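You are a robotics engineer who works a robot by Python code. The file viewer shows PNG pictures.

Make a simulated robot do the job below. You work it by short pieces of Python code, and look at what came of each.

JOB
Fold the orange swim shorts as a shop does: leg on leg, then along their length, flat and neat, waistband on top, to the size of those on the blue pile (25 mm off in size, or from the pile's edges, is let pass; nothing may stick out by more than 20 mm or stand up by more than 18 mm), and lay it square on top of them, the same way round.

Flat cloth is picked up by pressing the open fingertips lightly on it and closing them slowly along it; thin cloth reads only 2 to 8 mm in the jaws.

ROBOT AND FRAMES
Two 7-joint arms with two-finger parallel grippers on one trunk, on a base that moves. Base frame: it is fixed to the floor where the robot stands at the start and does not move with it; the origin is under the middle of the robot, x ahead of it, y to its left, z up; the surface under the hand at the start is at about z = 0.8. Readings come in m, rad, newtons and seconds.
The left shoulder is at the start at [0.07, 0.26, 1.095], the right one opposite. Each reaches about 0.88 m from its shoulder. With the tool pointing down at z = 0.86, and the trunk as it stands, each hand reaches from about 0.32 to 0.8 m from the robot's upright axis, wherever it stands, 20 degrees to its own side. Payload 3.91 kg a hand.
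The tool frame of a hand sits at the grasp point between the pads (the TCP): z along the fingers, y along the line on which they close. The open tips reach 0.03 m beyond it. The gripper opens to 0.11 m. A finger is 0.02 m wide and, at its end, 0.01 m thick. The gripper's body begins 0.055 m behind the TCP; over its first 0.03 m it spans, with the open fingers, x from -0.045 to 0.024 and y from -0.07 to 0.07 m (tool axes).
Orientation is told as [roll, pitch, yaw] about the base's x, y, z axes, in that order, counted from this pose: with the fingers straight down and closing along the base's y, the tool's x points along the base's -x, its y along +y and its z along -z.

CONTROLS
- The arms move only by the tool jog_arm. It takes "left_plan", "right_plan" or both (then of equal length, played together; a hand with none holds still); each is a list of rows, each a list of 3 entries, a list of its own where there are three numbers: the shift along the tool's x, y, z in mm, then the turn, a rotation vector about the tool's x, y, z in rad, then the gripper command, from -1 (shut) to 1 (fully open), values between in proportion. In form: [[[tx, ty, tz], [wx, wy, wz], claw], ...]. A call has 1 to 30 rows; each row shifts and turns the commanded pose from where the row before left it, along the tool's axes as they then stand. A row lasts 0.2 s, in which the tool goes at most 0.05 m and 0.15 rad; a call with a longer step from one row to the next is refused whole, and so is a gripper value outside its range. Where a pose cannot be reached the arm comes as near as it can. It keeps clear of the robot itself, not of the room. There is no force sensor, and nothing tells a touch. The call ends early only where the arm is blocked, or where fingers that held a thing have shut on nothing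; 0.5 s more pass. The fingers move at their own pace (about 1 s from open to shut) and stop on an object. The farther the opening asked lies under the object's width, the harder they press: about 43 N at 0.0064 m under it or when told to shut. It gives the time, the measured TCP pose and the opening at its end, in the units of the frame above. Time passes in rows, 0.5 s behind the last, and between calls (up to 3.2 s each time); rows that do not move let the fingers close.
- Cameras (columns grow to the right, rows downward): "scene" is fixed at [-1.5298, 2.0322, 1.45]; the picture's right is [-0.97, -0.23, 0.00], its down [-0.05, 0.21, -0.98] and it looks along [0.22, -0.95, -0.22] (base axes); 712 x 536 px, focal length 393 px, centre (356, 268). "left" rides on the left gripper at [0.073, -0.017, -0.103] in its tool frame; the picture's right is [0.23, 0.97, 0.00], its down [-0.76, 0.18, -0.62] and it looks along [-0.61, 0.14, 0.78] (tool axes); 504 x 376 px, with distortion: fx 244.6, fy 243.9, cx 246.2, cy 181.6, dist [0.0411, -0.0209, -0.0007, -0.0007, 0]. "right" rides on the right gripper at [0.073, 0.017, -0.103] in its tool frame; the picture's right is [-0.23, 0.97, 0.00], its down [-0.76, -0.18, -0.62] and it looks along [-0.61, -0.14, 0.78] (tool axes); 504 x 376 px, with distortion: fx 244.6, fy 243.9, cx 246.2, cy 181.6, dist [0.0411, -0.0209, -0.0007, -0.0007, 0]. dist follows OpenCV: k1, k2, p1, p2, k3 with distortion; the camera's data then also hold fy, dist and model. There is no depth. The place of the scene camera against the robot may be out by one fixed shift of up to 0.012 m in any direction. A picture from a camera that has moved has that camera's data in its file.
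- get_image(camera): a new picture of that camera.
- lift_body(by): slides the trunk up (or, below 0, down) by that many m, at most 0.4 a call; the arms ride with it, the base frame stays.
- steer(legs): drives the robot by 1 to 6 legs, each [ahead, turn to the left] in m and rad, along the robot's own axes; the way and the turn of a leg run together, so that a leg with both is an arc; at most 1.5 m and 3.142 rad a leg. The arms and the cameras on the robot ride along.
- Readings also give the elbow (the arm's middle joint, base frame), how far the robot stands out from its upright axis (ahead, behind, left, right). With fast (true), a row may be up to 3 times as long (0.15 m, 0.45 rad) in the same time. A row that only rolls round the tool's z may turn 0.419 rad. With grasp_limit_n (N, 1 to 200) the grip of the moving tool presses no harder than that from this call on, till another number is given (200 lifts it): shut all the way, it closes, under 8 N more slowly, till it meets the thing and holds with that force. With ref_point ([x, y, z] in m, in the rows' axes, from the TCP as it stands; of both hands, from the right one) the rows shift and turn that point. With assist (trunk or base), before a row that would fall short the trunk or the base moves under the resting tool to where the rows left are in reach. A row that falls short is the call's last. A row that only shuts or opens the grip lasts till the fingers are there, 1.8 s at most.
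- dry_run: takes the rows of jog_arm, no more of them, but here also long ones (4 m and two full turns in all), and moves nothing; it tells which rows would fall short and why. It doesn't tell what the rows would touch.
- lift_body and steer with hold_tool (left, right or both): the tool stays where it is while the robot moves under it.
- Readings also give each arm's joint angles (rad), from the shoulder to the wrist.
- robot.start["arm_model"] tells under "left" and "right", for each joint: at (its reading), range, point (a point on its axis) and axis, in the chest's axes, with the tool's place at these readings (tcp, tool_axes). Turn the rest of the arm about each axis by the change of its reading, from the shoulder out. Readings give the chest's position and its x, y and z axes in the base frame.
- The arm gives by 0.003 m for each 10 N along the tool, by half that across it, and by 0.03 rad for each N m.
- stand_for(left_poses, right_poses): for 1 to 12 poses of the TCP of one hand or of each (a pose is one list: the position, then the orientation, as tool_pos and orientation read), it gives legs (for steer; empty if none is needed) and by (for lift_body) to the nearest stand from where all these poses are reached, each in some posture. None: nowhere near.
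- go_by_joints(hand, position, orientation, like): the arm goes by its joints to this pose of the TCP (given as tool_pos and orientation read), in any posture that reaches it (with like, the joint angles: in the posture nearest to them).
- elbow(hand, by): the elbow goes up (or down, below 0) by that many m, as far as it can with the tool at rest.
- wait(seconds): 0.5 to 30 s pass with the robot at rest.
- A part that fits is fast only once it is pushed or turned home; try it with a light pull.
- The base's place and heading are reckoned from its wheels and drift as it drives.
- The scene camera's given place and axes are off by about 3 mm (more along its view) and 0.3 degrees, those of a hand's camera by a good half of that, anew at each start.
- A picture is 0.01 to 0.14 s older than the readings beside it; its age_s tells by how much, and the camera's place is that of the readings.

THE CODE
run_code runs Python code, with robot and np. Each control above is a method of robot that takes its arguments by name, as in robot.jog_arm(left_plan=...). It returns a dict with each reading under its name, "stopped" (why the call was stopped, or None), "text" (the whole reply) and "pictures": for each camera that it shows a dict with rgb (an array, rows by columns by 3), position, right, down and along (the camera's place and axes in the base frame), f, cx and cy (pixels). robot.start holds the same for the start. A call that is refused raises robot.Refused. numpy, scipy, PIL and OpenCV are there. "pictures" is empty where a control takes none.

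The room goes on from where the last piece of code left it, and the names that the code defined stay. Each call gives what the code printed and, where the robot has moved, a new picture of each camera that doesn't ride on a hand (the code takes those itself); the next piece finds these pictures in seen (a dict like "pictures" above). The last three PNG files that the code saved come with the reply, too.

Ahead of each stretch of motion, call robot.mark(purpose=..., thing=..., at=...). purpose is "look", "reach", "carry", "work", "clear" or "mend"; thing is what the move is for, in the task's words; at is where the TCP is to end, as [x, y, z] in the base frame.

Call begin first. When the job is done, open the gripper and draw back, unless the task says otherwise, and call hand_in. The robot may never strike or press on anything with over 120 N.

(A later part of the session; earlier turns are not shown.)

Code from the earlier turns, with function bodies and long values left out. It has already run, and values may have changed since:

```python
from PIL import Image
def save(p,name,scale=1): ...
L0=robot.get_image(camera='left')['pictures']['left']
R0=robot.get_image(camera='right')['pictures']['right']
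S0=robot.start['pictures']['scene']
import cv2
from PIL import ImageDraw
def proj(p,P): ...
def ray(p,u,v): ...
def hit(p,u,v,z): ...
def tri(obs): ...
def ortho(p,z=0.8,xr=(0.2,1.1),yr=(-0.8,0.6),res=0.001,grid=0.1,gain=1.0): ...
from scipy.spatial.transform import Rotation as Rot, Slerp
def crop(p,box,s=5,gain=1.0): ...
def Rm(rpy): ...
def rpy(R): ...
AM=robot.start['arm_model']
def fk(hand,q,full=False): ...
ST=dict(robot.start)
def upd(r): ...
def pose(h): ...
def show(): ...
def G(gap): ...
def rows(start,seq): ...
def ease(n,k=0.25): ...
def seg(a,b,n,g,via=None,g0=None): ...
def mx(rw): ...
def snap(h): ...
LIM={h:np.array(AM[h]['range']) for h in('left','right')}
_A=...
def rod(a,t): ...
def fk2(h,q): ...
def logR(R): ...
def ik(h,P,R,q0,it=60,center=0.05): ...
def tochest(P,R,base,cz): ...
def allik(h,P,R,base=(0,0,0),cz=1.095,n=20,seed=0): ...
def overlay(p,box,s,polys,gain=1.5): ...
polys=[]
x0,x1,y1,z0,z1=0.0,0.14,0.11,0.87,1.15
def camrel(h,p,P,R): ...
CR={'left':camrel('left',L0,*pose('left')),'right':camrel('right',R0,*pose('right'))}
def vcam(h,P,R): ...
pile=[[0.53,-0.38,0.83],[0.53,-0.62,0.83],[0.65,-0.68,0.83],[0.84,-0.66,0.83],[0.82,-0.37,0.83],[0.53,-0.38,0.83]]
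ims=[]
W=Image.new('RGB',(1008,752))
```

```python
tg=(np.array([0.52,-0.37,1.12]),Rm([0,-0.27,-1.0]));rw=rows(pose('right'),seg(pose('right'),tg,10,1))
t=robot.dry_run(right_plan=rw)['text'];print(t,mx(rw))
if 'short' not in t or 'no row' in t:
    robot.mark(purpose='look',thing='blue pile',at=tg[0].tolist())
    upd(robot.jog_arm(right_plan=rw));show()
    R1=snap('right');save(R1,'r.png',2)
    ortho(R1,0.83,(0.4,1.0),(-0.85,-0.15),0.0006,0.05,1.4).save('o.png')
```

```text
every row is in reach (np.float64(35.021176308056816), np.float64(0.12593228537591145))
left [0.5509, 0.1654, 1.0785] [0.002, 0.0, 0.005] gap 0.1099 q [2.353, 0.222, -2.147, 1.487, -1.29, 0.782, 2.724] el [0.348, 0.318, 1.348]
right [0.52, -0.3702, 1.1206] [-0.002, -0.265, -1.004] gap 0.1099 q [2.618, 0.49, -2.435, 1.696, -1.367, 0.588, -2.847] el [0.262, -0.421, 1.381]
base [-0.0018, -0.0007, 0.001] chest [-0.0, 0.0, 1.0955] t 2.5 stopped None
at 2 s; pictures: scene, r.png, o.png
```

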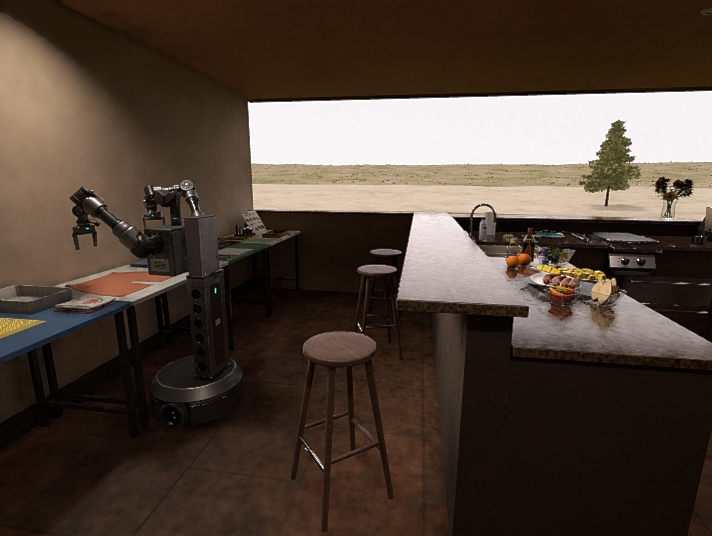

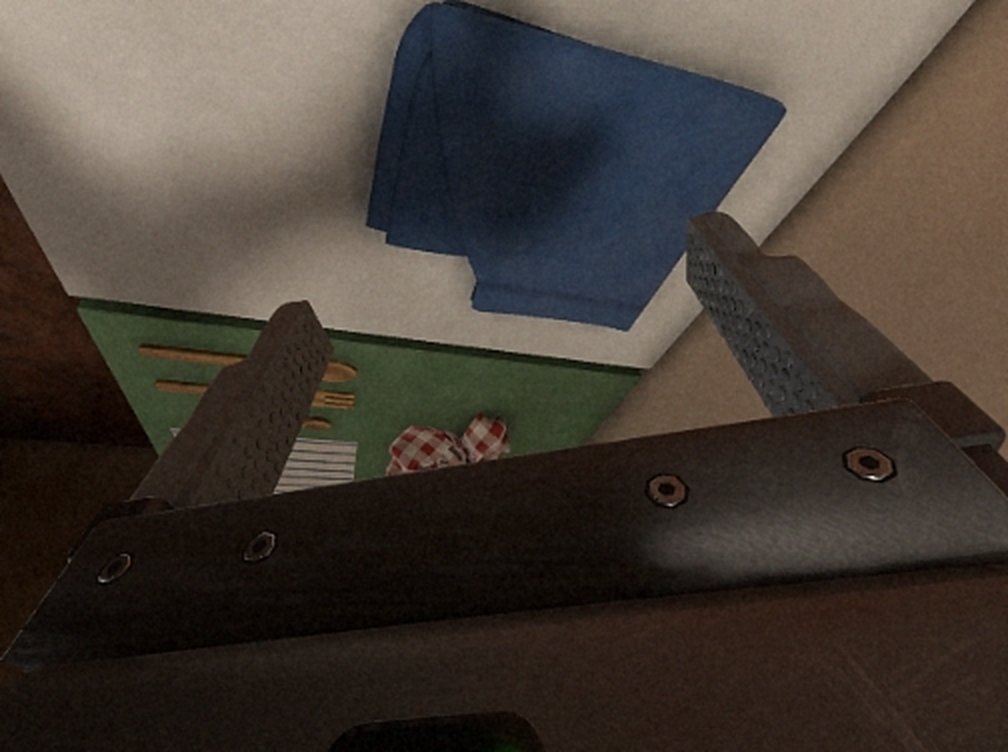

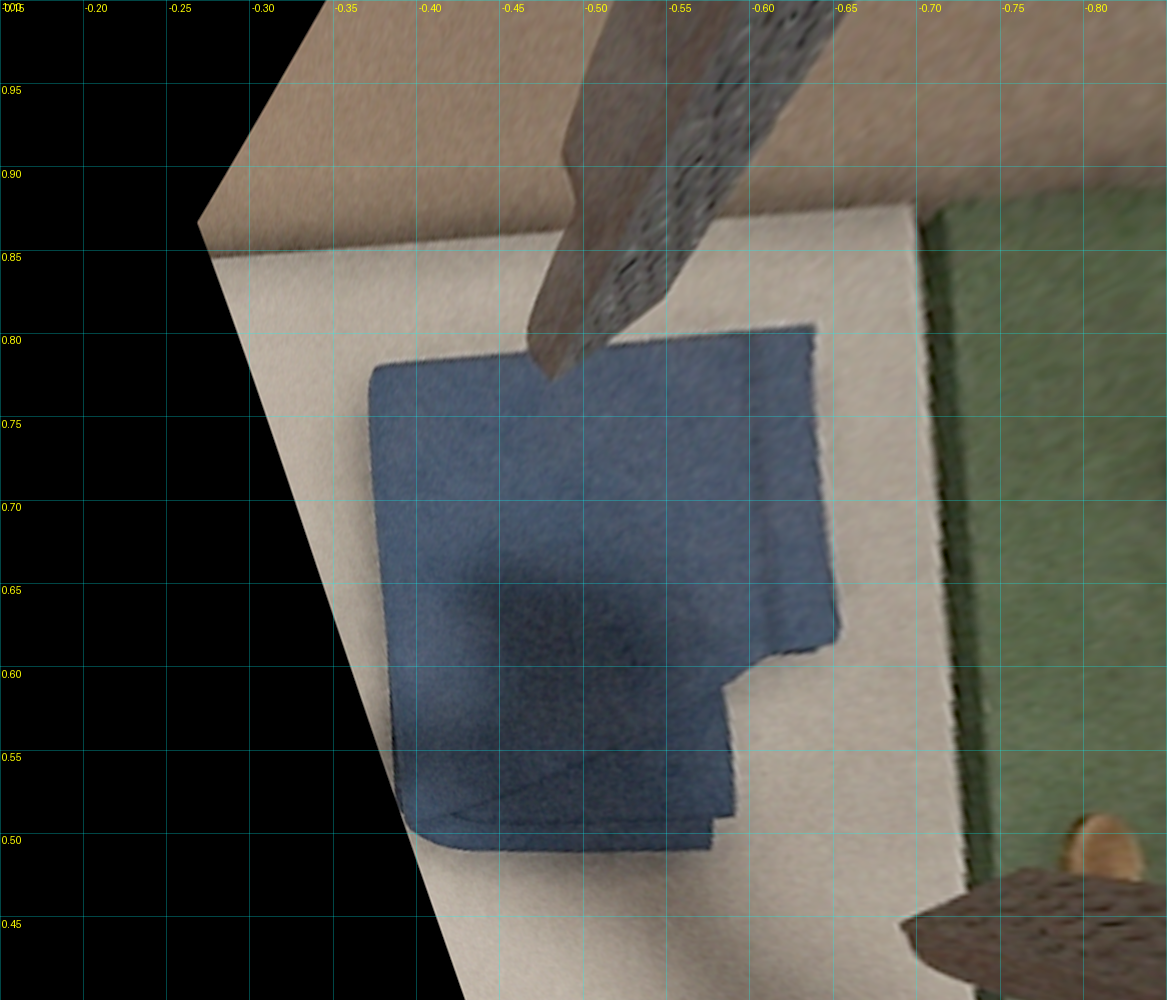

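```python
crop(R1,(170,0,400,180),5,1.9).save('r.png')
def c(px,py,s,o=(0,0)): return (px/s+o[0]-0.5,py/s+o[1]-0.5)
for n,a,b in [('hem1',(137,302),(367,225)),('hem2',(149,364),(386,243)),('notch',(345,527),(468,257)),('waist',(228,604),(472,306))]:
    print(n,tri([(R0,*c(*a,6,(0,150))),(R1,*c(*b,2))]))
# table far edge as seen by L0 and R1 for several heights
for z in (0.79,0.8,0.81,0.82):
    a=[hit(L0,*c(*p,2),z) for p in[(618,416),(270,377),(10,349)]];b=[hit(R1,*c(*p,2),z) for p in[(645,368),(800,204),(970,8)]]
    print(z,np.array(a)[:,:2].ravel(),np.array(b)[:,:2].ravel())
    print('   right table edge',hit(R0,*c(5,558,6,(0,150)),z),hit(R0,*c(225,728,6,(0,150)),z),hit(R1,*c(70,296,2),z),hit(R1,*c(645,368,2),z))
A=np.array(ortho(L0,0.805,(0.4,0.85),(-0.3,0.35),0.0006,0.05,1.3));B=np.array(ortho(R0,0.805,(0.4,0.85),(-0.3,0.35),0.0006,0,1.3))
Image.fromarray(((A.astype(int)+B)//2).astype(np.uint8)).save('o.png')
```

```text
hem1 (array([ 0.491, -0.583,  0.82 ]), [np.float64(1.044414133928719e-05), np.float64(1.0444141339299013e-05)])
hem2 (array([ 0.511, -0.595,  0.824]), [np.float64(0.000542180622201437), np.float64(0.0005421806222014621)])
notch (array([ 0.59 , -0.587,  0.826]), [np.float64(0.00013886897322182623), np.float64(0.00013886897322187088)])
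waist (array([ 0.614, -0.649,  0.829]), [np.float64(0.000354858520451442), np.float64(0.0003548585204512626)])
0.79 [ 0.821  0.373  0.851 -0.001  0.872 -0.243] [ 0.911 -0.742  0.901 -0.454  0.885 -0.281]
   right table edge [ 0.61  -0.775  0.79 ] [ 0.728 -0.779  0.79 ] [ 0.202 -0.799  0.79 ] [ 0.911 -0.742  0.79 ]
0.8 [ 0.813  0.367  0.842  0.003  0.862 -0.233] [ 0.901 -0.731  0.891 -0.45   0.875 -0.281]
   right table edge [ 0.601 -0.757  0.8  ] [ 0.716 -0.761  0.8  ] [ 0.209 -0.786  0.8  ] [ 0.901 -0.731  0.8  ]
0.81 [ 0.804  0.361  0.832  0.007  0.852 -0.223] [ 0.891 -0.72   0.881 -0.445  0.866 -0.281]
   right table edge [ 0.592 -0.738  0.81 ] [ 0.703 -0.743  0.81 ] [ 0.216 -0.774  0.81 ] [ 0.891 -0.72   0.81 ]
0.82 [ 0.795  0.356  0.823  0.011  0.842 -0.213] [ 0.88  -0.708  0.871 -0.441  0.856 -0.281]
   right table edge [ 0.583 -0.72   0.82 ] [ 0.691 -0.725  0.82 ] [ 0.223 -0.761  0.82 ] [ 0.88  -0.708  0.82 ]
at 2 s; pictures: r.png, o.png
```

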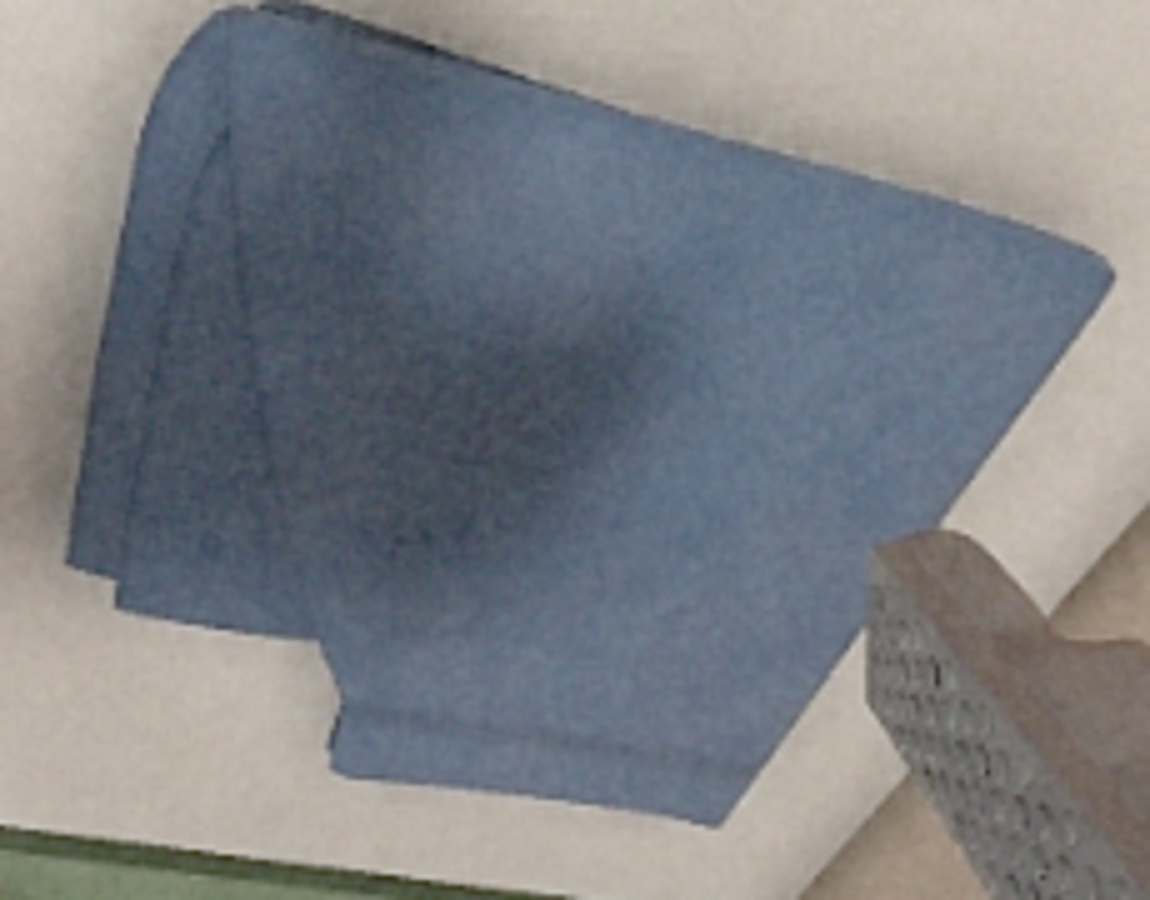

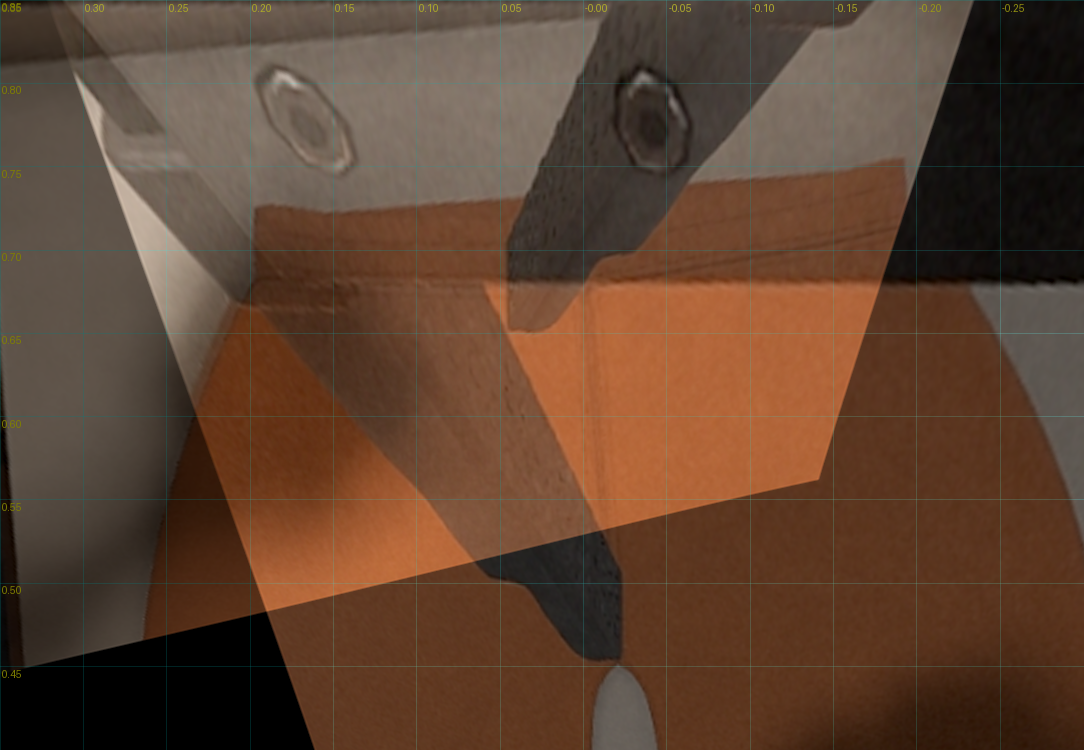

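```python
TH=np.radians(4.5);O=np.array([0.452,-0.02,0]);U=np.array([np.cos(TH),np.sin(TH),0]);V=np.array([-np.sin(TH),np.cos(TH),0]);Z=np.array([0,0,1.])
ZT=0.802
def uv(u,v,z=0): return O+u*U+v*V+Z*z
def touv(P): d=np.asarray(P)-O; return np.array([d@U,d@V])
def ori(yaw,lean=0,fwd=0):
    # lean>0: gripper body to the left (+v); fwd>0: fingers point ahead (+u)
    return rod(V,-np.radians(fwd))@rod(U,-np.radians(lean))@Rm([0,0,np.radians(yaw)+TH])
def tcp(tip,R,d=0.03): return tip-d*R[:,2]
def segd(a,b,c,d):
    t=np.linspace(0,1,12)[:,None];A=a+(b-a)*t;B=c+(d-c)*t
    return np.linalg.norm(A[:,None]-B[None],axis=2).min()
def caps(h,q):
    P,R,p,_=fk2(h,q);sy=-0.017 if h=='left' else 0.017
    return [(p[0],p[1],0.062),(p[1],p[3],0.055),(p[3],p[4],0.048),(p[4],p[5],0.045),(p[5],P-0.08*R[:,2],0.04),(P-0.075*R[:,2]-0.045*R[:,1],P-0.075*R[:,2]+0.045*R[:,1],0.035),(P-0.1*R[:,2],P+R@[0.073,sy,-0.103],0.025),(P-0.06*R[:,2],P+0.02*R[:,2],0.025)]
def boxd(a,b):
    t=np.linspace(0,1,12)[:,None];A=a+(b-a)*t
    return np.linalg.norm(np.maximum(0,np.maximum(np.array([-0.01,-0.17,-0.18])-A,A-np.array([0.15,0.17,0.095]))),axis=1).min()
def clear(ql,qr):
    cl,cr=caps('left',ql),caps('right',qr)
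    aa=min(segd(a,b,c,d)-r-s for a,b,r in cl for c,d,s in cr)
    ch=min(boxd(a,b)-r for a,b,r in cl[2:]+cr[2:])
    return aa,ch
def arc(s,r,n=1.4,hk=0.97):
    th=np.pi*s;c,sn=np.cos(th),np.sin(th);k=(abs(c)**n+abs(sn)**n)**(-1/n)
    return r*k*c,r*k*sn*hk
def sim(path,ql,qr,verbose=True):
    worst=0
    for name,base,cz,(PL,RL),(PR,RR) in path:
        ql,e1,r1,pl=ik('left',*tochest(PL,RL,base,cz),ql,40);qr,e2,r2,pr=ik('right',*tochest(PR,RR,base,cz),qr,40)
        aa,ch=clear(ql,qr);worst=max(worst,e1,e2,r1*.3,r2*.3)
        if verbose:print(name,'L %.3f %.2f'%(e1,r1),ql.round(2),'R %.3f %.2f'%(e2,r2),qr.round(2),'arm %.3f chest %.3f'%(aa,ch))
    return worst,ql,qr
def fold1(s,lL=(30,-25),lR=(0,-55),fL=25,fR=0,sl=None):
    sl=s if sl is None else sl
    v,z=arc(sl,0.18);RL=ori(-90,lL[0]+(lL[1]-lL[0])*sl,fL*np.sin(np.pi*sl));PL=tcp(uv(0.25,v,ZT+z+0.005),RL)
    v,z=arc(s,0.305);RR=ori(-90,lR[0]+(lR[1]-lR[0])*s,fR*np.sin(np.pi*s));PR=tcp(uv(-0.16,v,ZT+z+0.005),RR)
    return (PL,RL),(PR,RR)
for cz in(1.15,1.25):
    print('cz',cz)
    path=[('s%.2f'%s,(0,0,0),cz,*fold1(s)) for s in(0,0.2,0.4,0.5,0.6)]+[('turn%d'%a,(0,0,np.radians(a)),cz,*fold1(0.6)) for a in(-15,-30,-42)]+[('s%.2f'%s,(0,0,np.radians(-42)),cz,*fold1(s)) for s in(0.8,1)]
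    sim(path,ST['left_joint angles'],ST['right_joint angles'])
```

```text
cz 1.15
s0.00 L 0.000 0.00 [ 1.56  0.36 -2.    0.9  -0.83  0.65  0.84] R 0.087 0.25 [ 1.31 -0.38 -1.54  1.6  -1.45 -0.25 -1.29] arm 0.102 chest 0.092
s0.20 L 0.000 0.00 [ 1.69  0.37 -1.77  1.26 -1.04  0.13  0.98] R 0.001 0.00 [ 2.06 -0.38 -1.6   1.86 -1.07  0.24 -0.87] arm 0.036 chest 0.048
s0.40 L 0.000 0.00 [ 1.85  0.11 -1.84  1.23 -1.16  0.    1.2 ] R 0.000 0.00 [ 2.18  0.14 -1.44  2.3  -0.95  0.32 -0.79] arm 0.114 chest 0.059
s0.50 L 0.000 0.00 [ 1.9  -0.13 -1.91  0.98 -1.23  0.09  1.22] R 0.000 0.00 [ 2.19  0.49 -1.37  2.45 -0.92  0.45 -0.86] arm 0.149 chest 0.066
s0.60 L 0.008 0.02 [ 1.85 -0.38 -2.08  0.64 -1.24  0.25  1.16] R 0.019 0.04 [ 2.77  0.57 -2.55  2.49 -0.14  0.45 -1.31] arm 0.125 chest 0.094
turn-15 L 0.000 0.00 [ 1.93  0.04 -2.05  1.17 -1.29  0.09  1.46] R 0.000 0.00 [ 2.19  0.56 -1.72  2.36 -0.67  0.45 -1.35] arm 0.179 chest 0.112
turn-30 L 0.000 0.00 [ 2.04  0.43 -2.14  1.59 -1.31  0.01  1.7 ] R 0.000 0.00 [ 2.03  0.29 -1.56  2.12 -0.8   0.54 -1.56] arm 0.185 chest 0.129
turn-42 L 0.000 0.00 [ 2.15  0.73 -2.23  1.84 -1.38 -0.05  1.82] R 0.000 0.00 [ 2.02  0.07 -1.55  1.92 -0.82  0.64 -1.74] arm 0.174 chest 0.127
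s0.80 L 0.000 0.00 [ 1.91  0.39 -2.27  1.28 -1.38  0.22  1.64] R 0.000 0.00 [ 1.76  0.31 -1.76  1.79 -0.81  0.7  -2.22] arm 0.237 chest 0.225
s1.00 L 0.040 0.14 [ 1.64  0.07 -2.55  0.68 -1.29  0.75  1.34] R 0.000 0.00 [ 1.55  0.28 -2.15  1.34 -0.55  1.01 -2.6 ] arm 0.252 chest 0.268
cz 1.25
s0.00 L 0.000 0.00 [ 1.37  0.24 -2.07  0.61 -0.7   0.73  0.77] R 0.075 0.24 [ 0.95 -0.38 -1.54  1.38 -1.45 -0.61 -1.58] arm 0.100 chest 0.111
s0.20 L 0.000 0.00 [ 1.48  0.35 -1.71  1.16 -0.97  0.01  0.85] R 0.018 0.02 [ 1.74 -0.38 -1.72  1.86 -1.15  0.   -0.97] arm 0.087 chest 0.059
s0.40 L 0.000 0.00 [ 1.61  0.12 -1.74  1.19 -1.13 -0.22  1.1 ] R 0.000 0.00 [ 1.99  0.05 -1.61  2.38 -0.97  0.01 -0.81] arm 0.121 chest 0.059
s0.50 L 0.000 0.00 [ 1.67 -0.1  -1.79  0.96 -1.22 -0.17  1.14] R 0.013 0.03 [ 2.61  0.13 -2.44  2.49 -0.    0.09 -1.11] arm 0.151 chest 0.080
s0.60 L 0.000 0.00 [ 1.37 -0.34 -0.81  0.39 -1.16 -1.11  0.34] R 0.033 0.07 [ 2.39  0.55 -2.55  2.49 -0.2   0.16 -1.53] arm 0.161 chest 0.112
turn-15 L 0.000 0.00 [ 0.86 -0.14 -0.15  1.28 -0.77 -1.91 -0.31] R 0.000 0.00 [ 1.95  0.51 -1.81  2.42 -0.71  0.16 -1.49] arm 0.172 chest 0.112
turn-30 L 0.012 0.03 [ 0.67  0.23 -0.31  1.68  0.1  -1.99 -0.89] R 0.000 0.00 [ 1.82  0.25 -1.64  2.17 -0.84  0.3  -1.68] arm 0.197 chest 0.129
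turn-42 L 0.033 0.07 [ 0.43  0.38 -0.04  1.89  0.1  -1.99 -0.91] R 0.000 0.00 [ 1.81  0.03 -1.63  1.96 -0.86  0.41 -1.84] arm 0.177 chest 0.127
s0.80 L 0.021 0.05 [ 0.68  0.29 -0.28  1.38  0.1  -1.99 -0.78] R 0.000 0.00 [ 1.58  0.28 -1.84  1.72 -0.81  0.58 -2.38] arm 0.238 chest 0.222
s1.00 L 0.003 0.00 [ 1.11  0.06 -0.29  0.23  0.   -1.65 -0.73] R 0.000 0.00 [ 1.38  0.17 -2.31  1.09 -0.38  1.06 -2.63] arm 0.252 chest 0.243
at 2 s; pictures: none, as the robot has not moved
```

```python
qR0=np.array(robot.start['right_joint angles']);qL0=np.array(robot.start['left_joint angles'])
def tryik(h,P,R,base,cz,seeds):
    best=None
    for q0 in seeds:
        q,e,r,pts=ik(h,*tochest(P,R,base,cz),q0,50)
        s=e+0.3*r
        if best is None or s<best[0]-1e-4:best=(s,q)
        if s<0.001:break
    return best
sR=[np.array([1.5,-0.3,-1.5,1.6,-1.2,0,-1.0]),np.array([1.3,-0.3,-2.0,1.0,-1.2,0.3,-1.0])]
for cz in(1.05,1.15,1.25,1.35):
  for th in(0,10,20):
    out=[]
    for lean in(0,-15,-30):
        R=ori(-90,lean);s,q=tryik('right',tcp(uv(-0.16,0.305,ZT),R),R,(0,0,np.radians(th)),cz,sR);out.append('%.3f'%s)
    o2=[]
    for lean in(0,30):
        R=ori(-90,lean);s,q=tryik('left',tcp(uv(0.25,0.18,ZT),R),R,(0,0,np.radians(th)),cz,[np.array([1.56,0.36,-2,0.9,-0.83,0.65,0.84])]);o2.append('%.3f'%s)
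    print(cz,th,'near',out,'far',o2)
R=ori(-90,0)
for cz in (1.1,1.25,1.4):
  for q,pts in allik('right',tcp(uv(-0.16,0.305,ZT),R),R,cz=cz,n=30):print(cz,q,pts[3]+[0,0,cz])
```

```text
1.05 0 near ['0.164', '0.103', '0.023'] far ['0.000', '0.000']
1.05 10 near ['0.116', '0.032', '0.000'] far ['0.048', '0.000']
1.05 20 near ['0.026', '0.000', '0.000'] far ['0.078', '0.031']
1.15 0 near ['0.162', '0.107', '0.005'] far ['0.000', '0.000']
1.15 10 near ['0.097', '0.022', '0.000'] far ['0.051', '0.000']
1.15 20 near ['0.030', '0.000', '0.000'] far ['0.085', '0.057']
1.25 0 near ['0.146', '0.064', '0.000'] far ['0.001', '0.000']
1.25 10 near ['0.088', '0.006', '0.000'] far ['0.079', '0.024']
1.25 20 near ['0.027', '0.000', '0.000'] far ['0.106', '0.102']
1.35 0 near ['0.097', '0.034', '0.000'] far ['0.057', '0.020']
1.35 10 near ['0.106', '0.000', '0.000'] far ['0.125', '0.072']
1.35 20 near ['0.030', '0.000', '0.000'] far ['0.191', '0.146']
at 2 s; pictures: none, as the robot has not moved
```

```python
def ori2(yaw,fwd=0,lean=0):
    # closing axis stays level; fwd>0: fingers point away from the robot (for yaw near -180)
    R=Rm([0,0,np.radians(yaw)+TH]);y=R[:,1]*np.sign(R[:,1]@V)
    return rod(U,-np.radians(lean))@rod(y,-np.radians(fwd))@R
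sR=[np.array([1.5,-0.3,-1.5,1.6,-1.2,0,0.3]),np.array([1.3,-0.3,-2.0,1.0,-1.2,0.3,0.3])]
sL=[np.array([1.56,0.36,-2,0.9,-0.83,0.65,-0.7])]
for cz in(1.1,1.2,1.3):
  for th in(0,10,20,25):
    out=[]
    for yaw,f in((-180,0),(-180,-20),(-180,-35),(-180,20),(-205,-20),(-205,-35)):
        R=ori2(yaw,f);s,q=tryik('right',tcp(uv(-0.17,0.29,ZT),R),R,(0,0,np.radians(th)),cz,sR);out.append('%.3f'%s)
    o2=[]
    for f in(0,20,35):
        R=ori2(-180,f);s,q=tryik('left',tcp(uv(0.255,0.165,ZT),R),R,(0,0,np.radians(th)),cz,sL);o2.append('%.3f'%s)
    print(cz,th,'near',out,'far',o2)
```

```text
1.1 0 near ['0.152', '0.129', '0.127', '0.199', '0.111', '0.071'] far ['0.000', '0.000', '0.000']
1.1 10 near ['0.087', '0.065', '0.055', '0.150', '0.015', '0.000'] far ['0.060', '0.000', '0.000']
1.1 20 near ['0.021', '0.000', '0.000', '0.100', '0.000', '0.000'] far ['0.092', '0.011', '0.000']
1.1 25 near ['0.000', '0.000', '0.000', '0.075', '0.000', '0.000'] far ['0.135', '0.105', '0.000']
1.2 0 near ['0.143', '0.128', '0.134', '0.178', '0.108', '0.112'] far ['0.000', '0.000', '0.000']
1.2 10 near ['0.083', '0.056', '0.092', '0.140', '0.014', '0.000'] far ['0.076', '0.000', '0.000']
1.2 20 near ['0.022', '0.000', '0.000', '0.099', '0.000', '0.000'] far ['0.105', '0.068', '0.000']
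1.2 25 near ['0.000', '0.000', '0.000', '0.078', '0.000', '0.000'] far ['0.152', '0.086', '0.000']
1.3 0 near ['0.123', '0.129', '0.148', '0.035', '0.102', '0.074'] far ['0.042', '0.000', '0.000']
1.3 10 near ['0.069', '0.084', '0.107', '0.000', '0.025', '0.004'] far ['0.113', '0.000', '0.000']
1.3 20 near ['0.013', '0.000', '0.012', '0.071', '0.000', '0.000'] far ['0.185', '0.147', '0.000']
1.3 25 near ['0.000', '0.000', '0.000', '0.056', '0.000', '0.000'] far ['0.244', '0.098', '0.026']
at 2 s; pictures: none, as the robot has not moved
```

```python
import time
def drive(b,d,a):
    if abs(a)<1e-6:return (b[0]+d*np.cos(b[2]),b[1]+d*np.sin(b[2]),b[2])
    r=d/a;return (b[0]+r*(np.sin(b[2]+a)-np.sin(b[2])),b[1]-r*(np.cos(b[2]+a)-np.cos(b[2])),b[2]+a)
def fold1(s,fL=(25,25),fR=-18,lL=-15,lR=-30):
    v,z=arc(s,0.165);RL=ori2(-180,fL[0]+(fL[1]-fL[0])*s+10*np.sin(np.pi*s),lL*max(0,2*s-1));PL=tcp(uv(0.255,v,ZT+z+0.005),RL)
    v,z=arc(s,0.29);RR=ori2(-200+40*s,fR,lR*min(1,s*1.5));PR=tcp(uv(-0.165,v,ZT+z+0.005),RR)
    return (PL,RL),(PR,RR)
def plan1(b0,cz,st,leg):
    path=[('s%.2f'%s,b0,cz,*fold1(s)) for s in np.linspace(0,st,4)]
    path+=[('turn%.1f'%f,drive(b0,leg[0]*f,leg[1]*f),cz,*fold1(st)) for f in(0.33,0.66,1)]
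    b1=drive(b0,*leg);path+=[('s%.2f'%s,b1,cz,*fold1(s)) for s in np.linspace(st,1,6)[1:]]
    return path
for cz,st,leg in((1.17,0.45,(-0.05,np.radians(-45))),(1.22,0.42,(-0.06,np.radians(-45)))):
    print(cz,st,leg);sim(plan1((0,0,np.radians(15)),cz,st,leg),sL[0],sR[0])
```

```text
1.17 0.45 (-0.05, np.float64(-0.7853981633974483))
s0.00 L 0.000 0.00 [ 1.47 -0.15 -1.78  0.75 -1.04 -0.22 -0.86] R 0.000 0.00 [ 1.52 -0.36 -1.81  1.45 -1.12  0.2   0.8 ] arm -0.036 chest 0.161
s0.15 L 0.000 0.00 [ 1.53 -0.16 -1.63  0.87 -1.14 -0.37 -0.8 ] R 0.000 0.00 [ 1.78 -0.13 -1.71  1.89 -1.    0.27  0.93] arm 0.020 chest 0.135
s0.30 L 0.000 0.00 [ 1.59 -0.25 -1.58  0.84 -1.19 -0.43 -0.75] R 0.000 0.00 [ 1.93  0.16 -1.59  2.21 -0.95  0.35  0.94] arm 0.041 chest 0.124
s0.45 L 0.004 0.01 [ 1.46 -0.38 -1.03  0.66 -1.23 -0.92 -1.11] R 0.000 0.00 [ 2.05  0.54 -1.45  2.46 -0.9   0.54  0.86] arm 0.099 chest 0.105
turn0.3 L 0.000 0.00 [ 1.71 -0.03 -1.68  1.09 -1.3  -0.39 -0.41] R 0.000 0.00 [ 2.03  0.28 -1.51  2.17 -0.93  0.62  0.54] arm 0.102 chest 0.129
turn0.7 L 0.000 0.00 [ 1.85  0.31 -1.95  1.46 -1.25 -0.31 -0.1 ] R 0.000 0.00 [ 2.07  0.01 -1.59  1.86 -0.92  0.76  0.24] arm 0.100 chest 0.133
turn1.0 L 0.000 0.00 [ 1.95  0.67 -2.07  1.72 -1.3  -0.35  0.05] R 0.000 0.00 [ 2.16 -0.28 -1.68  1.55 -0.88  0.95 -0.03] arm 0.103 chest 0.115
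s0.56 L 0.000 0.00 [ 1.92  0.5  -2.09  1.57 -1.3  -0.29  0.06] R 0.000 0.00 [ 2.1  -0.06 -1.74  1.65 -0.93  0.95 -0.28] arm 0.108 chest 0.170
s0.67 L 0.000 0.00 [ 1.83  0.34 -2.08  1.35 -1.31 -0.25  0.  ] R 0.000 0.00 [ 1.99  0.09 -1.83  1.68 -0.98  0.9  -0.58] arm 0.126 chest 0.214
s0.78 L 0.000 0.00 [ 1.72  0.2  -2.05  1.07 -1.33 -0.22 -0.13] R 0.000 0.00 [ 1.9   0.16 -1.93  1.64 -1.05  0.83 -0.87] arm 0.145 chest 0.250
s0.89 L 0.000 0.00 [ 1.57  0.02 -1.93  0.59 -1.36 -0.24 -0.41] R 0.000 0.00 [ 1.79  0.2  -2.01  1.54 -1.1   0.75 -1.15] arm 0.168 chest 0.258
s1.00 L 0.021 0.03 [ 1.42 -0.24 -2.55  0.15 -1.23  0.4  -0.41] R 0.000 0.00 [ 1.62  0.2  -2.07  1.37 -1.14  0.65 -1.42] arm 0.146 chest 0.227
1.22 0.42 (-0.06, np.float64(-0.7853981633974483))
s0.00 L 0.000 0.00 [ 1.36 -0.19 -1.76  0.61 -0.96 -0.25 -0.98] R 0.000 0.00 [ 1.38 -0.37 -1.83  1.35 -1.15  0.11  0.69] arm -0.039 chest 0.187
s0.14 L 0.000 0.00 [ 1.39 -0.16 -1.55  0.79 -1.07 -0.49 -0.95] R 0.000 0.00 [ 1.64 -0.15 -1.76  1.83 -1.04  0.17  0.85] arm 0.017 chest 0.138
s0.28 L 0.000 0.00 [ 1.42 -0.22 -1.44  0.8  -1.13 -0.61 -0.93] R 0.000 0.00 [ 1.8   0.09 -1.66  2.18 -0.97  0.21  0.89] arm 0.044 chest 0.125
s0.42 L 0.000 0.00 [ 1.44 -0.35 -1.29  0.67 -1.14 -0.73 -1.01] R 0.000 0.00 [ 1.93  0.42 -1.56  2.45 -0.92  0.34  0.84] arm 0.077 chest 0.109
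turn0.3 L 0.000 0.00 [ 1.5   0.02 -1.47  1.07 -1.31 -0.64 -0.57] R 0.000 0.00 [ 1.92  0.18 -1.59  2.14 -0.94  0.46  0.52] arm 0.110 chest 0.130
turn0.7 L 0.000 0.00 [ 1.68  0.36 -1.83  1.42 -1.25 -0.46 -0.2 ] R 0.000 0.00 [ 1.96 -0.09 -1.65  1.83 -0.93  0.63  0.24] arm 0.112 chest 0.131
turn1.0 L 0.000 0.00 [ 1.77  0.72 -1.97  1.67 -1.28 -0.48 -0.04] R 0.000 0.00 [ 2.05 -0.38 -1.73  1.5  -0.9   0.84 -0.03] arm 0.099 chest 0.112
s0.54 L 0.000 0.00 [ 1.79  0.55 -2.01  1.54 -1.28 -0.41  0.  ] R 0.000 0.00 [ 2.03 -0.13 -1.76  1.62 -0.94  0.87 -0.27] arm 0.113 chest 0.167
s0.65 L 0.000 0.00 [ 1.71  0.38 -2.    1.3  -1.29 -0.37 -0.06] R 0.000 0.00 [ 1.91  0.05 -1.85  1.65 -0.99  0.82 -0.6 ] arm 0.131 chest 0.216
s0.77 L 0.000 0.00 [ 1.59  0.22 -1.93  0.97 -1.31 -0.35 -0.23] R 0.000 0.00 [ 1.81  0.12 -1.94  1.58 -1.06  0.77 -0.9 ] arm 0.149 chest 0.262
s0.88 L 0.000 0.00 [ 1.43 -0.03 -1.74  0.33 -1.26 -0.41 -0.66] R 0.000 0.00 [ 1.69  0.16 -2.03  1.44 -1.11  0.7  -1.21] arm 0.167 chest 0.248
s1.00 L 0.000 0.00 [ 1.15 -0.07 -0.65  0.3  -0.19 -1.31 -2.03] R 0.000 0.00 [ 1.52  0.14 -2.08  1.2  -1.15  0.63 -1.52] arm 0.189 chest 0.228
at 2 s; pictures: none, as the robot has not moved
```

```python
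def ikfam(h,P,R,base,cz,seeds,step=0.15,n=10):
    Pc,Rc=tochest(P,R,base,cz);out=[]
    for q0 in seeds:
        q,e,r,_=ik(h,Pc,Rc,q0,45)
        if e+0.3*r>0.0015 or any(np.abs(q-o).max()<0.2 for o in out):continue
        out.append(q)
        for sg in(1,-1):
            qq=q.copy();prev=None
            for k in range(n):
                p,_,pts,axs=fk2(h,qq);J=np.vstack([np.cross(axs,p-pts).T,axs.T]);nv=np.linalg.svd(J)[2][-1]
                if prev is None:nv=nv*sg
                elif nv@prev<0:nv=-nv
                prev=nv;q2,e,r,_=ik(h,Pc,Rc,qq+step*nv,5,0)
                if e+0.3*r>0.0015 or np.abs(q2-qq).max()<0.03:break
                qq=q2;out.append(qq)
    return out
def marg(h,q): return np.minimum(q-LIM[h][:,0],LIM[h][:,1]-q).min()
t0=time.time()
for b in[(0,0,5),(0,0,10),(0,0,15),(0.04,0,10),(0.04,0,18)]:
  base=(b[0],b[1],np.radians(b[2]))
  for cz in(1.2,1.3,1.38):
    Ls=[];Rs=[]
    for f in(20,30,40):
        R=ori2(-180,f);Ls+=[(f,q) for q in ikfam('left',tcp(uv(0.255,0.165,ZT),R),R,base,cz,sL,0.3,4)]
    for yaw,f in((-180,0),(-180,20),(-205,-15),(-205,-30),(-160,20)):
        R=ori2(yaw,f);Rs+=[((yaw,f),q) for q in ikfam('right',tcp(uv(-0.17,0.29,ZT),R),R,base,cz,sR+[np.array([0.6,-0.3,-1.0,1.3,-1.0,-1.3,-0.8])],0.3,3)]
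    res={}
    for f,ql in Ls:
        for g,qr in Rs:
            c_=min(clear(ql,qr));res[(f,g)]=max(res.get((f,g),-1),c_)
    print(b,cz,[(k,round(float(v),3)) for k,v in sorted(res.items(),key=lambda kv:-kv[1])[:5]])
print(time.time()-t0)
```

```text
(0, 0, 5) 1.2 []
(0, 0, 5) 1.3 [((20, (-160, 20)), 0.087), ((30, (-160, 20)), 0.087), ((40, (-160, 20)), 0.087)]
(0, 0, 5) 1.38 [((30, (-160, 20)), 0.101), ((40, (-160, 20)), 0.101)]
(0, 0, 10) 1.2 [((20, (-160, 20)), 0.035), ((30, (-160, 20)), 0.035), ((40, (-160, 20)), 0.035), ((20, (-205, -30)), 0.029), ((30, (-205, -30)), 0.029)]
(0, 0, 10) 1.3 [((20, (-180, 20)), 0.095), ((30, (-180, 20)), 0.095), ((40, (-180, 20)), 0.095), ((20, (-160, 20)), 0.092), ((30, (-160, 20)), 0.092)]
(0, 0, 10) 1.38 [((40, (-160, 20)), 0.108), ((40, (-180, 20)), 0.095)]
(0, 0, 15) 1.2 [((20, (-160, 20)), 0.049), ((30, (-160, 20)), 0.049), ((40, (-160, 20)), 0.049), ((40, (-205, -30)), 0.011), ((30, (-205, -30)), 0.009)]
(0, 0, 15) 1.3 [((30, (-180, 20)), 0.102), ((40, (-180, 20)), 0.102), ((30, (-160, 20)), 0.1), ((40, (-160, 20)), 0.1), ((30, (-205, -15)), -0.011)]
(0, 0, 15) 1.38 []
(0.04, 0, 10) 1.2 [((20, (-205, -30)), 0.057), ((30, (-205, -30)), 0.046), ((40, (-205, -30)), 0.034), ((20, (-160, 20)), -0.0), ((30, (-160, 20)), -0.0)]
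(0.04, 0, 10) 1.3 [((20, (-160, 20)), 0.075), ((30, (-160, 20)), 0.075), ((40, (-160, 20)), 0.075)]
(0.04, 0, 10) 1.38 [((20, (-160, 20)), 0.107), ((30, (-160, 20)), 0.107), ((40, (-160, 20)), 0.107)]
(0.04, 0, 18) 1.2 [((30, (-205, -30)), 0.022), ((30, (-205, -15)), 0.022), ((40, (-205, -30)), 0.02), ((20, (-205, -30)), 0.019), ((40, (-205, -15)), 0.016)]
(0.04, 0, 18) 1.3 [((30, (-180, 0)), 0.098), ((40, (-180, 0)), 0.098), ((20, (-180, 0)), 0.091), ((20, (-180, 20)), 0.086), ((30, (-180, 20)), 0.086)]
(0.04, 0, 18) 1.38 [((40, (-160, 20)), 0.116), ((30, (-160, 20)), 0.108), ((30, (-180, 20)), 0.106), ((40, (-180, 20)), 0.106), ((40, (-180, 0)), 0.094)]
8.367201328277588
at 2 s; pictures: none, as the robot has not moved
```

```python
def curbase(): return tuple(ST['robot x, y, heading'])
def emul(pz,base,cz):
    Pc,Rc=tochest(*pz,base,cz);b=curbase();Rz=rod(Z,b[2])
    return Rz@Pc+np.array([b[0],b[1],ST['chest position'][2]]),Rz@Rc
def dry(path):
    l=[(*emul(p[3],p[1],p[2]),0) for p in path];r=[(*emul(p[4],p[1],p[2]),0) for p in path]
    try:return robot.dry_run(left_plan=rows(pose('left'),l),right_plan=rows(pose('right'),r))['text']
    except robot.Refused as e:return 'refused '+str(e)
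def fold1(s,fL=(15,28),fR=-25,yR=25,lL=0,lR=-25):
    v,z=arc(s,0.165);RL=ori2(-179,fL[0]+(fL[1]-fL[0])*min(1,2.5*s),lL*max(0,2*s-1));PL=tcp(uv(0.255,v,ZT+z+0.005),RL)
    v,z=arc(s,0.29);RR=ori2(-180-yR*(1-2*s),fR,lR*min(1,s*1.5));PR=tcp(uv(-0.165,v,ZT+z+0.005),RR)
    return (PL,RL),(PR,RR)
def approach(b0,cz):
    (PL,RL),(PR,RR)=fold1(0)
    return [('a0',b0,cz,(np.array([0.6,0.22,1.1]),ori2(-90,0)),(np.array([0.38,0.0,1.05]),ori2(-130,0))),('a1',b0,cz,(PL+0.1*Z,RL),(PR+[0,-0.06,0.1],RR))]
for b,cz,st,leg in(((0.05,0.006,13),1.2,0.42,(-0.08,-45)),((0.05,0.006,13),1.17,0.42,(-0.08,-45)),((0.07,0.008,14),1.22,0.42,(-0.09,-45))):
    b0=(b[0],b[1],np.radians(b[2]));path=approach(b0,cz)+plan1(b0,cz,st,(leg[0],np.radians(leg[1])))
    print(b,cz,st,leg);print(dry(path));sim(path[2:],sL[0],sR[0])
```

```text
(0.05, 0.006, 13) 1.2 0.42 (-0.08, -45)
right hand would fall short: row 9 (row 9: the arm would meet the robot's body; short by 0.013 m and 0.052 rad; another posture of the arm reaches the last pose; with assist the robot looks for a place from which the rows are in reach)
s0.00 L 0.000 0.00 [ 1.47 -0.1  -1.85  0.87 -1.13 -0.1  -0.71] R 0.000 0.00 [ 1.35 -0.35 -1.78  1.5  -1.1   0.09  0.85] arm 0.014 chest 0.139
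s0.14 L 0.000 0.00 [ 1.57 -0.11 -1.79  1.01 -1.2  -0.18 -0.57] R 0.000 0.00 [ 1.62 -0.17 -1.7   1.9  -1.    0.19  0.99] arm 0.046 chest 0.092
s0.28 L 0.000 0.00 [ 1.65 -0.18 -1.8   1.06 -1.21 -0.19 -0.45] R 0.000 0.00 [ 1.79  0.05 -1.59  2.21 -0.93  0.28  1.02] arm 0.079 chest 0.076
s0.42 L 0.000 0.00 [ 1.72 -0.31 -1.8   0.99 -1.23 -0.19 -0.4 ] R 0.000 0.00 [ 1.93  0.35 -1.48  2.46 -0.87  0.45  0.98] arm 0.094 chest 0.061
turn0.3 L 0.000 0.00 [ 1.78  0.03 -1.91  1.31 -1.22 -0.19 -0.16] R 0.000 0.00 [ 1.94  0.13 -1.55  2.15 -0.91  0.6   0.62] arm 0.106 chest 0.087
turn0.7 L 0.000 0.00 [ 1.85  0.37 -2.01  1.56 -1.24 -0.23 -0.01] R 0.000 0.00 [ 2.01 -0.13 -1.64  1.83 -0.91  0.78  0.29] arm 0.111 chest 0.095
turn1.0 L 0.000 0.00 [ 1.91  0.73 -2.07  1.76 -1.3  -0.29  0.08] R 0.010 0.01 [ 2.21 -0.38 -1.86  1.57 -0.59  1.05  0.15] arm 0.097 chest 0.084
s0.54 L 0.000 0.00 [ 1.91  0.57 -2.08  1.62 -1.29 -0.22  0.11] R 0.000 0.00 [ 2.16 -0.2  -1.85  1.61 -0.86  1.07 -0.25] arm 0.122 chest 0.143
s0.65 L 0.000 0.00 [ 1.81  0.45 -2.04  1.46 -1.27 -0.23  0.08] R 0.000 0.00 [ 2.03 -0.06 -1.93  1.64 -1.01  0.98 -0.63] arm 0.140 chest 0.195
s0.77 L 0.000 0.00 [ 1.7   0.35 -1.98  1.28 -1.26 -0.27  0.03] R 0.000 0.00 [ 1.93  0.01 -2.03  1.6  -1.1   0.88 -0.94] arm 0.154 chest 0.239
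s0.88 L 0.000 0.00 [ 1.57  0.26 -1.89  1.07 -1.24 -0.34 -0.09] R 0.000 0.00 [ 1.8   0.04 -2.12  1.5  -1.16  0.75 -1.23] arm 0.168 chest 0.256
s1.00 L 0.000 0.00 [ 1.41  0.17 -1.74  0.82 -1.19 -0.45 -0.28] R 0.000 0.00 [ 1.61  0.05 -2.17  1.3  -1.21  0.6  -1.52] arm 0.180 chest 0.263
(0.05, 0.006, 13) 1.17 0.42 (-0.08, -45)
right hand would fall short: row 9 (row 9: the arm would meet the robot's body; short by 0.015 m and 0.052 rad; another posture of the arm reaches the last pose; with assist the robot looks for a place from which the rows are in reach)
s0.00 L 0.000 0.00 [ 1.54 -0.09 -1.87  0.93 -1.15 -0.06 -0.65] R 0.000 0.00 [ 1.43 -0.35 -1.76  1.56 -1.08  0.14  0.92] arm 0.012 chest 0.120
s0.14 L 0.000 0.00 [ 1.65 -0.11 -1.84  1.06 -1.2  -0.1  -0.52] R 0.000 0.00 [ 1.69 -0.17 -1.67  1.92 -0.98  0.25  1.04] arm 0.046 chest 0.091
s0.28 L 0.000 0.00 [ 1.74 -0.19 -1.84  1.09 -1.21 -0.1  -0.41] R 0.000 0.00 [ 1.86  0.06 -1.55  2.21 -0.91  0.36  1.06] arm 0.072 chest 0.075
s0.42 L 0.000 0.00 [ 1.8  -0.31 -1.83  1.   -1.23 -0.09 -0.36] R 0.000 0.00 [ 1.98  0.37 -1.42  2.44 -0.86  0.54  1.01] arm 0.088 chest 0.061
turn0.3 L 0.000 0.00 [ 1.86  0.03 -1.94  1.32 -1.22 -0.12 -0.14] R 0.000 0.00 [ 1.99  0.14 -1.51  2.13 -0.9   0.68  0.64] arm 0.101 chest 0.087
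turn0.7 L 0.000 0.00 [ 1.92  0.36 -2.03  1.57 -1.24 -0.16  0.  ] R 0.000 0.00 [ 2.07 -0.11 -1.61  1.81 -0.9   0.85  0.31] arm 0.105 chest 0.095
turn1.0 L 0.000 0.00 [ 1.99  0.72 -2.1   1.77 -1.31 -0.23  0.09] R 0.003 0.01 [ 2.26 -0.38 -1.82  1.53 -0.61  1.11  0.16] arm 0.086 chest 0.084
s0.54 L 0.000 0.00 [ 1.98  0.56 -2.1   1.63 -1.3  -0.16  0.11] R 0.000 0.00 [ 2.23 -0.19 -1.84  1.59 -0.84  1.15 -0.24] arm 0.118 chest 0.143
s0.65 L 0.000 0.00 [ 1.88  0.44 -2.07  1.48 -1.28 -0.17  0.1 ] R 0.000 0.00 [ 2.1  -0.05 -1.93  1.63 -0.99  1.05 -0.62] arm 0.137 chest 0.195
s0.77 L 0.000 0.00 [ 1.77  0.35 -2.02  1.31 -1.27 -0.21  0.05] R 0.000 0.00 [ 2.    0.01 -2.03  1.61 -1.09  0.94 -0.93] arm 0.153 chest 0.235
s0.88 L 0.000 0.00 [ 1.65  0.26 -1.95  1.12 -1.26 -0.27 -0.04] R 0.000 0.00 [ 1.87  0.05 -2.12  1.53 -1.15  0.81 -1.21] arm 0.168 chest 0.251
s1.00 L 0.000 0.00 [ 1.49  0.18 -1.82  0.89 -1.23 -0.38 -0.2 ] R 0.000 0.00 [ 1.68  0.06 -2.17  1.36 -1.2   0.64 -1.48] arm 0.176 chest 0.264
(0.07, 0.008, 14) 1.22 0.42 (-0.09, -45)
right hand would fall short: row 6, 9 (row 6: joint 4 at its end (1 is at the shoulder); short by 0.016 m and 0.017 rad; another posture of the arm reaches the last pose; with assist the robot looks for a place from which the rows are in reach)
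s0.00 L 0.000 0.00 [ 1.43 -0.09 -1.84  0.94 -1.12 -0.17 -0.68] R 0.000 0.00 [ 1.27 -0.34 -1.78  1.52 -1.11  0.01  0.86] arm 0.026 chest 0.134
s0.14 L 0.000 0.00 [ 1.53 -0.1  -1.79  1.09 -1.19 -0.24 -0.53] R 0.000 0.00 [ 1.55 -0.19 -1.71  1.94 -1.01  0.11  1.02] arm 0.054 chest 0.078
s0.28 L 0.000 0.00 [ 1.62 -0.18 -1.8   1.14 -1.21 -0.24 -0.4 ] R 0.000 0.00 [ 1.74  0.02 -1.61  2.27 -0.93  0.19  1.07] arm 0.088 chest 0.064
s0.42 L 0.000 0.00 [ 1.69 -0.31 -1.8   1.07 -1.23 -0.24 -0.33] R 0.006 0.01 [ 2.49  0.09 -2.31  2.49 -0.    0.31  0.88] arm 0.094 chest 0.046
turn0.3 L 0.000 0.00 [ 1.75  0.02 -1.91  1.36 -1.22 -0.23 -0.12] R 0.000 0.00 [ 2.08  0.11 -1.78  2.23 -0.61  0.53  0.69] arm 0.111 chest 0.071
turn0.7 L 0.000 0.00 [ 1.81  0.34 -2.    1.58 -1.23 -0.27  0.03] R 0.000 0.00 [ 1.99 -0.11 -1.68  1.91 -0.84  0.71  0.36] arm 0.117 chest 0.084
turn1.0 L 0.000 0.00 [ 1.86  0.7  -2.06  1.76 -1.29 -0.33  0.11] R 0.000 0.00 [ 2.09 -0.38 -1.76  1.57 -0.84  0.94  0.05] arm 0.099 chest 0.079
s0.54 L 0.000 0.00 [ 1.86  0.54 -2.07  1.63 -1.28 -0.26  0.13] R 0.000 0.00 [ 2.08 -0.16 -1.79  1.68 -0.94  0.98 -0.25] arm 0.124 chest 0.137
s0.65 L 0.000 0.00 [ 1.76  0.42 -2.03  1.46 -1.26 -0.27  0.1 ] R 0.000 0.00 [ 1.97 -0.01 -1.9   1.71 -1.02  0.9  -0.6 ] arm 0.141 chest 0.187
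s0.77 L 0.000 0.00 [ 1.65  0.32 -1.97  1.27 -1.25 -0.31  0.03] R 0.000 0.00 [ 1.88  0.06 -2.02  1.66 -1.1   0.8  -0.92] arm 0.154 chest 0.233
s0.88 L 0.000 0.00 [ 1.52  0.23 -1.87  1.05 -1.24 -0.38 -0.1 ] R 0.000 0.00 [ 1.75  0.1  -2.1   1.54 -1.16  0.68 -1.21] arm 0.168 chest 0.263
s1.00 L 0.000 0.00 [ 1.36  0.14 -1.7   0.78 -1.16 -0.5  -0.32] R 0.000 0.00 [ 1.56  0.1  -2.15  1.34 -1.2   0.54 -1.51] arm 0.184 chest 0.262
at 2 s; pictures: scene
```

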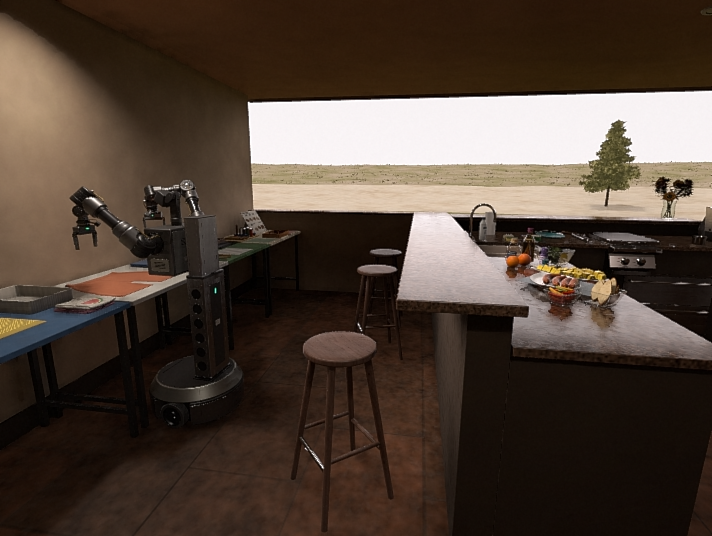

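```python
res=[]
for d,th in[(0.05,12),(0.05,16),(0.07,12),(0.07,16),(0.09,14),(0.09,18),(0.03,12)]:
  base=drive((0,0,0),d,np.radians(th))
  for cz in(1.18,1.24,1.28):
    for yl,fl in((-180,10),(-195,10),(-195,20),(-180,20)):
        R=ori2(yl,fl);ql,e,r,_=ik('left',*tochest(tcp(uv(0.255,0.165,ZT),R),R,base,cz),sL[0],45)
        if e+.3*r>0.001 or ql[3]<0.55:continue
        for yr,fr in((-205,-15),(-205,-25),(-215,-20),(-215,-28)):
            R=ori2(yr,fr);qr,e,r,_=ik('right',*tochest(tcp(uv(-0.17,0.29,ZT),R),R,base,cz),sR[0],45)
            if e+.3*r>0.001:continue
            res.append((round(min(clear(ql,qr)),3),d,th,cz,yl,fl,yr,fr,round(ql[3],2),qr[[1,4]].round(2)))
res.sort(key=lambda t:-t[0])
for r in res[:25]:print(*r)
```

```text
0.08 0.09 14 1.24 -195 20 -215 -28 1.18 [-0.28 -1.09]
0.077 0.09 14 1.18 -195 20 -215 -28 1.29 [-0.3  -1.06]
0.076 0.07 12 1.24 -195 20 -215 -28 1.12 [-0.3  -1.09]
0.074 0.07 12 1.18 -195 20 -215 -28 1.24 [-0.31 -1.06]
0.074 0.09 14 1.28 -195 20 -215 -28 1.08 [-0.27 -1.09]
0.07 0.07 12 1.28 -195 20 -215 -28 1.02 [-0.3 -1.1]
0.069 0.09 14 1.24 -180 20 -215 -28 1.13 [-0.28 -1.09]
0.069 0.09 18 1.18 -195 20 -215 -28 1.17 [-0.23 -1.05]
0.066 0.05 12 1.18 -195 20 -215 -28 1.12 [-0.3  -1.06]
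0.065 0.07 12 1.24 -180 20 -215 -28 1.08 [-0.3  -1.09]
0.065 0.07 16 1.18 -195 20 -215 -28 1.12 [-0.24 -1.05]
0.064 0.09 14 1.18 -180 20 -215 -28 1.26 [-0.3  -1.06]
0.064 0.09 14 1.28 -180 20 -215 -28 1.03 [-0.27 -1.09]
0.063 0.09 18 1.24 -195 20 -215 -28 1.05 [-0.21 -1.07]
0.062 0.05 12 1.24 -195 20 -215 -28 0.99 [-0.29 -1.08]
0.061 0.07 12 1.18 -180 20 -215 -28 1.2 [-0.31 -1.06]
0.061 0.09 14 1.24 -195 10 -215 -28 0.9 [-0.28 -1.09]
0.061 0.09 14 1.28 -195 10 -215 -28 0.76 [-0.27 -1.09]
0.061 0.09 14 1.28 -195 20 -205 -25 1.08 [-0.35 -1.14]
0.06 0.09 14 1.28 -195 20 -215 -20 1.08 [-0.36 -1.17]
0.059 0.07 12 1.28 -180 20 -215 -28 0.97 [-0.3 -1.1]
0.059 0.07 16 1.24 -195 20 -215 -28 0.99 [-0.23 -1.07]
0.059 0.09 14 1.24 -195 20 -205 -25 1.18 [-0.36 -1.12]
0.057 0.09 18 1.28 -195 20 -215 -28 0.94 [-0.2  -1.07]
0.056 0.05 12 1.28 -195 20 -215 -28 0.88 [-0.29 -1.09]
at 2 s; pictures: none, as the robot has not moved
```

```python
robot.mark(purpose='reach',thing='left waist and hem corners of the orange swim shorts',at=[0.69,0.165,0.83])
upd(robot.lift_body(by=0.115));show()
L2,R2=snap('left'),snap('right')
upd(robot.steer(legs=[[0.07,float(np.radians(13))]]));show()
L3,R3=snap('left'),snap('right')
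W=Image.new('RGB',(1008,752))
for i,p in enumerate((L2,R2,L3,R3)):W.paste(Image.fromarray(p['rgb']),(504*(i%2),376*(i//2)))
W.save('r.png')
ortho(L2,0.802,(0.4,0.9),(-0.35,0.45),0.0007,0.05,1.3).save('l.png')
ortho(L3,0.802,(0.4,0.9),(-0.35,0.45),0.0007,0.05,1.3).save('o.png')
```

```text
left [0.5514, 0.1654, 1.1933] [0.003, 0.0, 0.005] gap 0.1099 q [2.353, 0.222, -2.149, 1.485, -1.292, 0.784, 2.721] el [0.348, 0.318, 1.462]
right [0.5206, -0.3706, 1.2341] [-0.002, -0.265, -1.002] gap 0.1099 q [2.621, 0.49, -2.44, 1.7, -1.36, 0.588, -2.845] el [0.261, -0.42, 1.496]
base [-0.0018, -0.0007, 0.001] chest [0.0007, -0.0002, 1.2098] t 4.4 stopped None
left [0.5665, 0.2506, 1.1937] [0.002, 0.0, 0.157] gap 0.1099 q [2.353, 0.222, -2.149, 1.484, -1.292, 0.785, 2.721] el [0.342, 0.37, 1.462]
right [0.6171, -0.2836, 1.2349] [-0.002, -0.265, -0.848] gap 0.1099 q [2.621, 0.489, -2.44, 1.698, -1.361, 0.59, -2.847] el [0.369, -0.372, 1.496]
base [0.0461, 0.0058, 0.151] chest [0.0471, 0.0034, 1.2098] t 8.0 stopped stopped in leg 1: the robot was blocked (the scanner: something stands in the base's way); the commanded pose is now the measured one
at 8 s; pictures: scene, r.png, l.png, o.png
```

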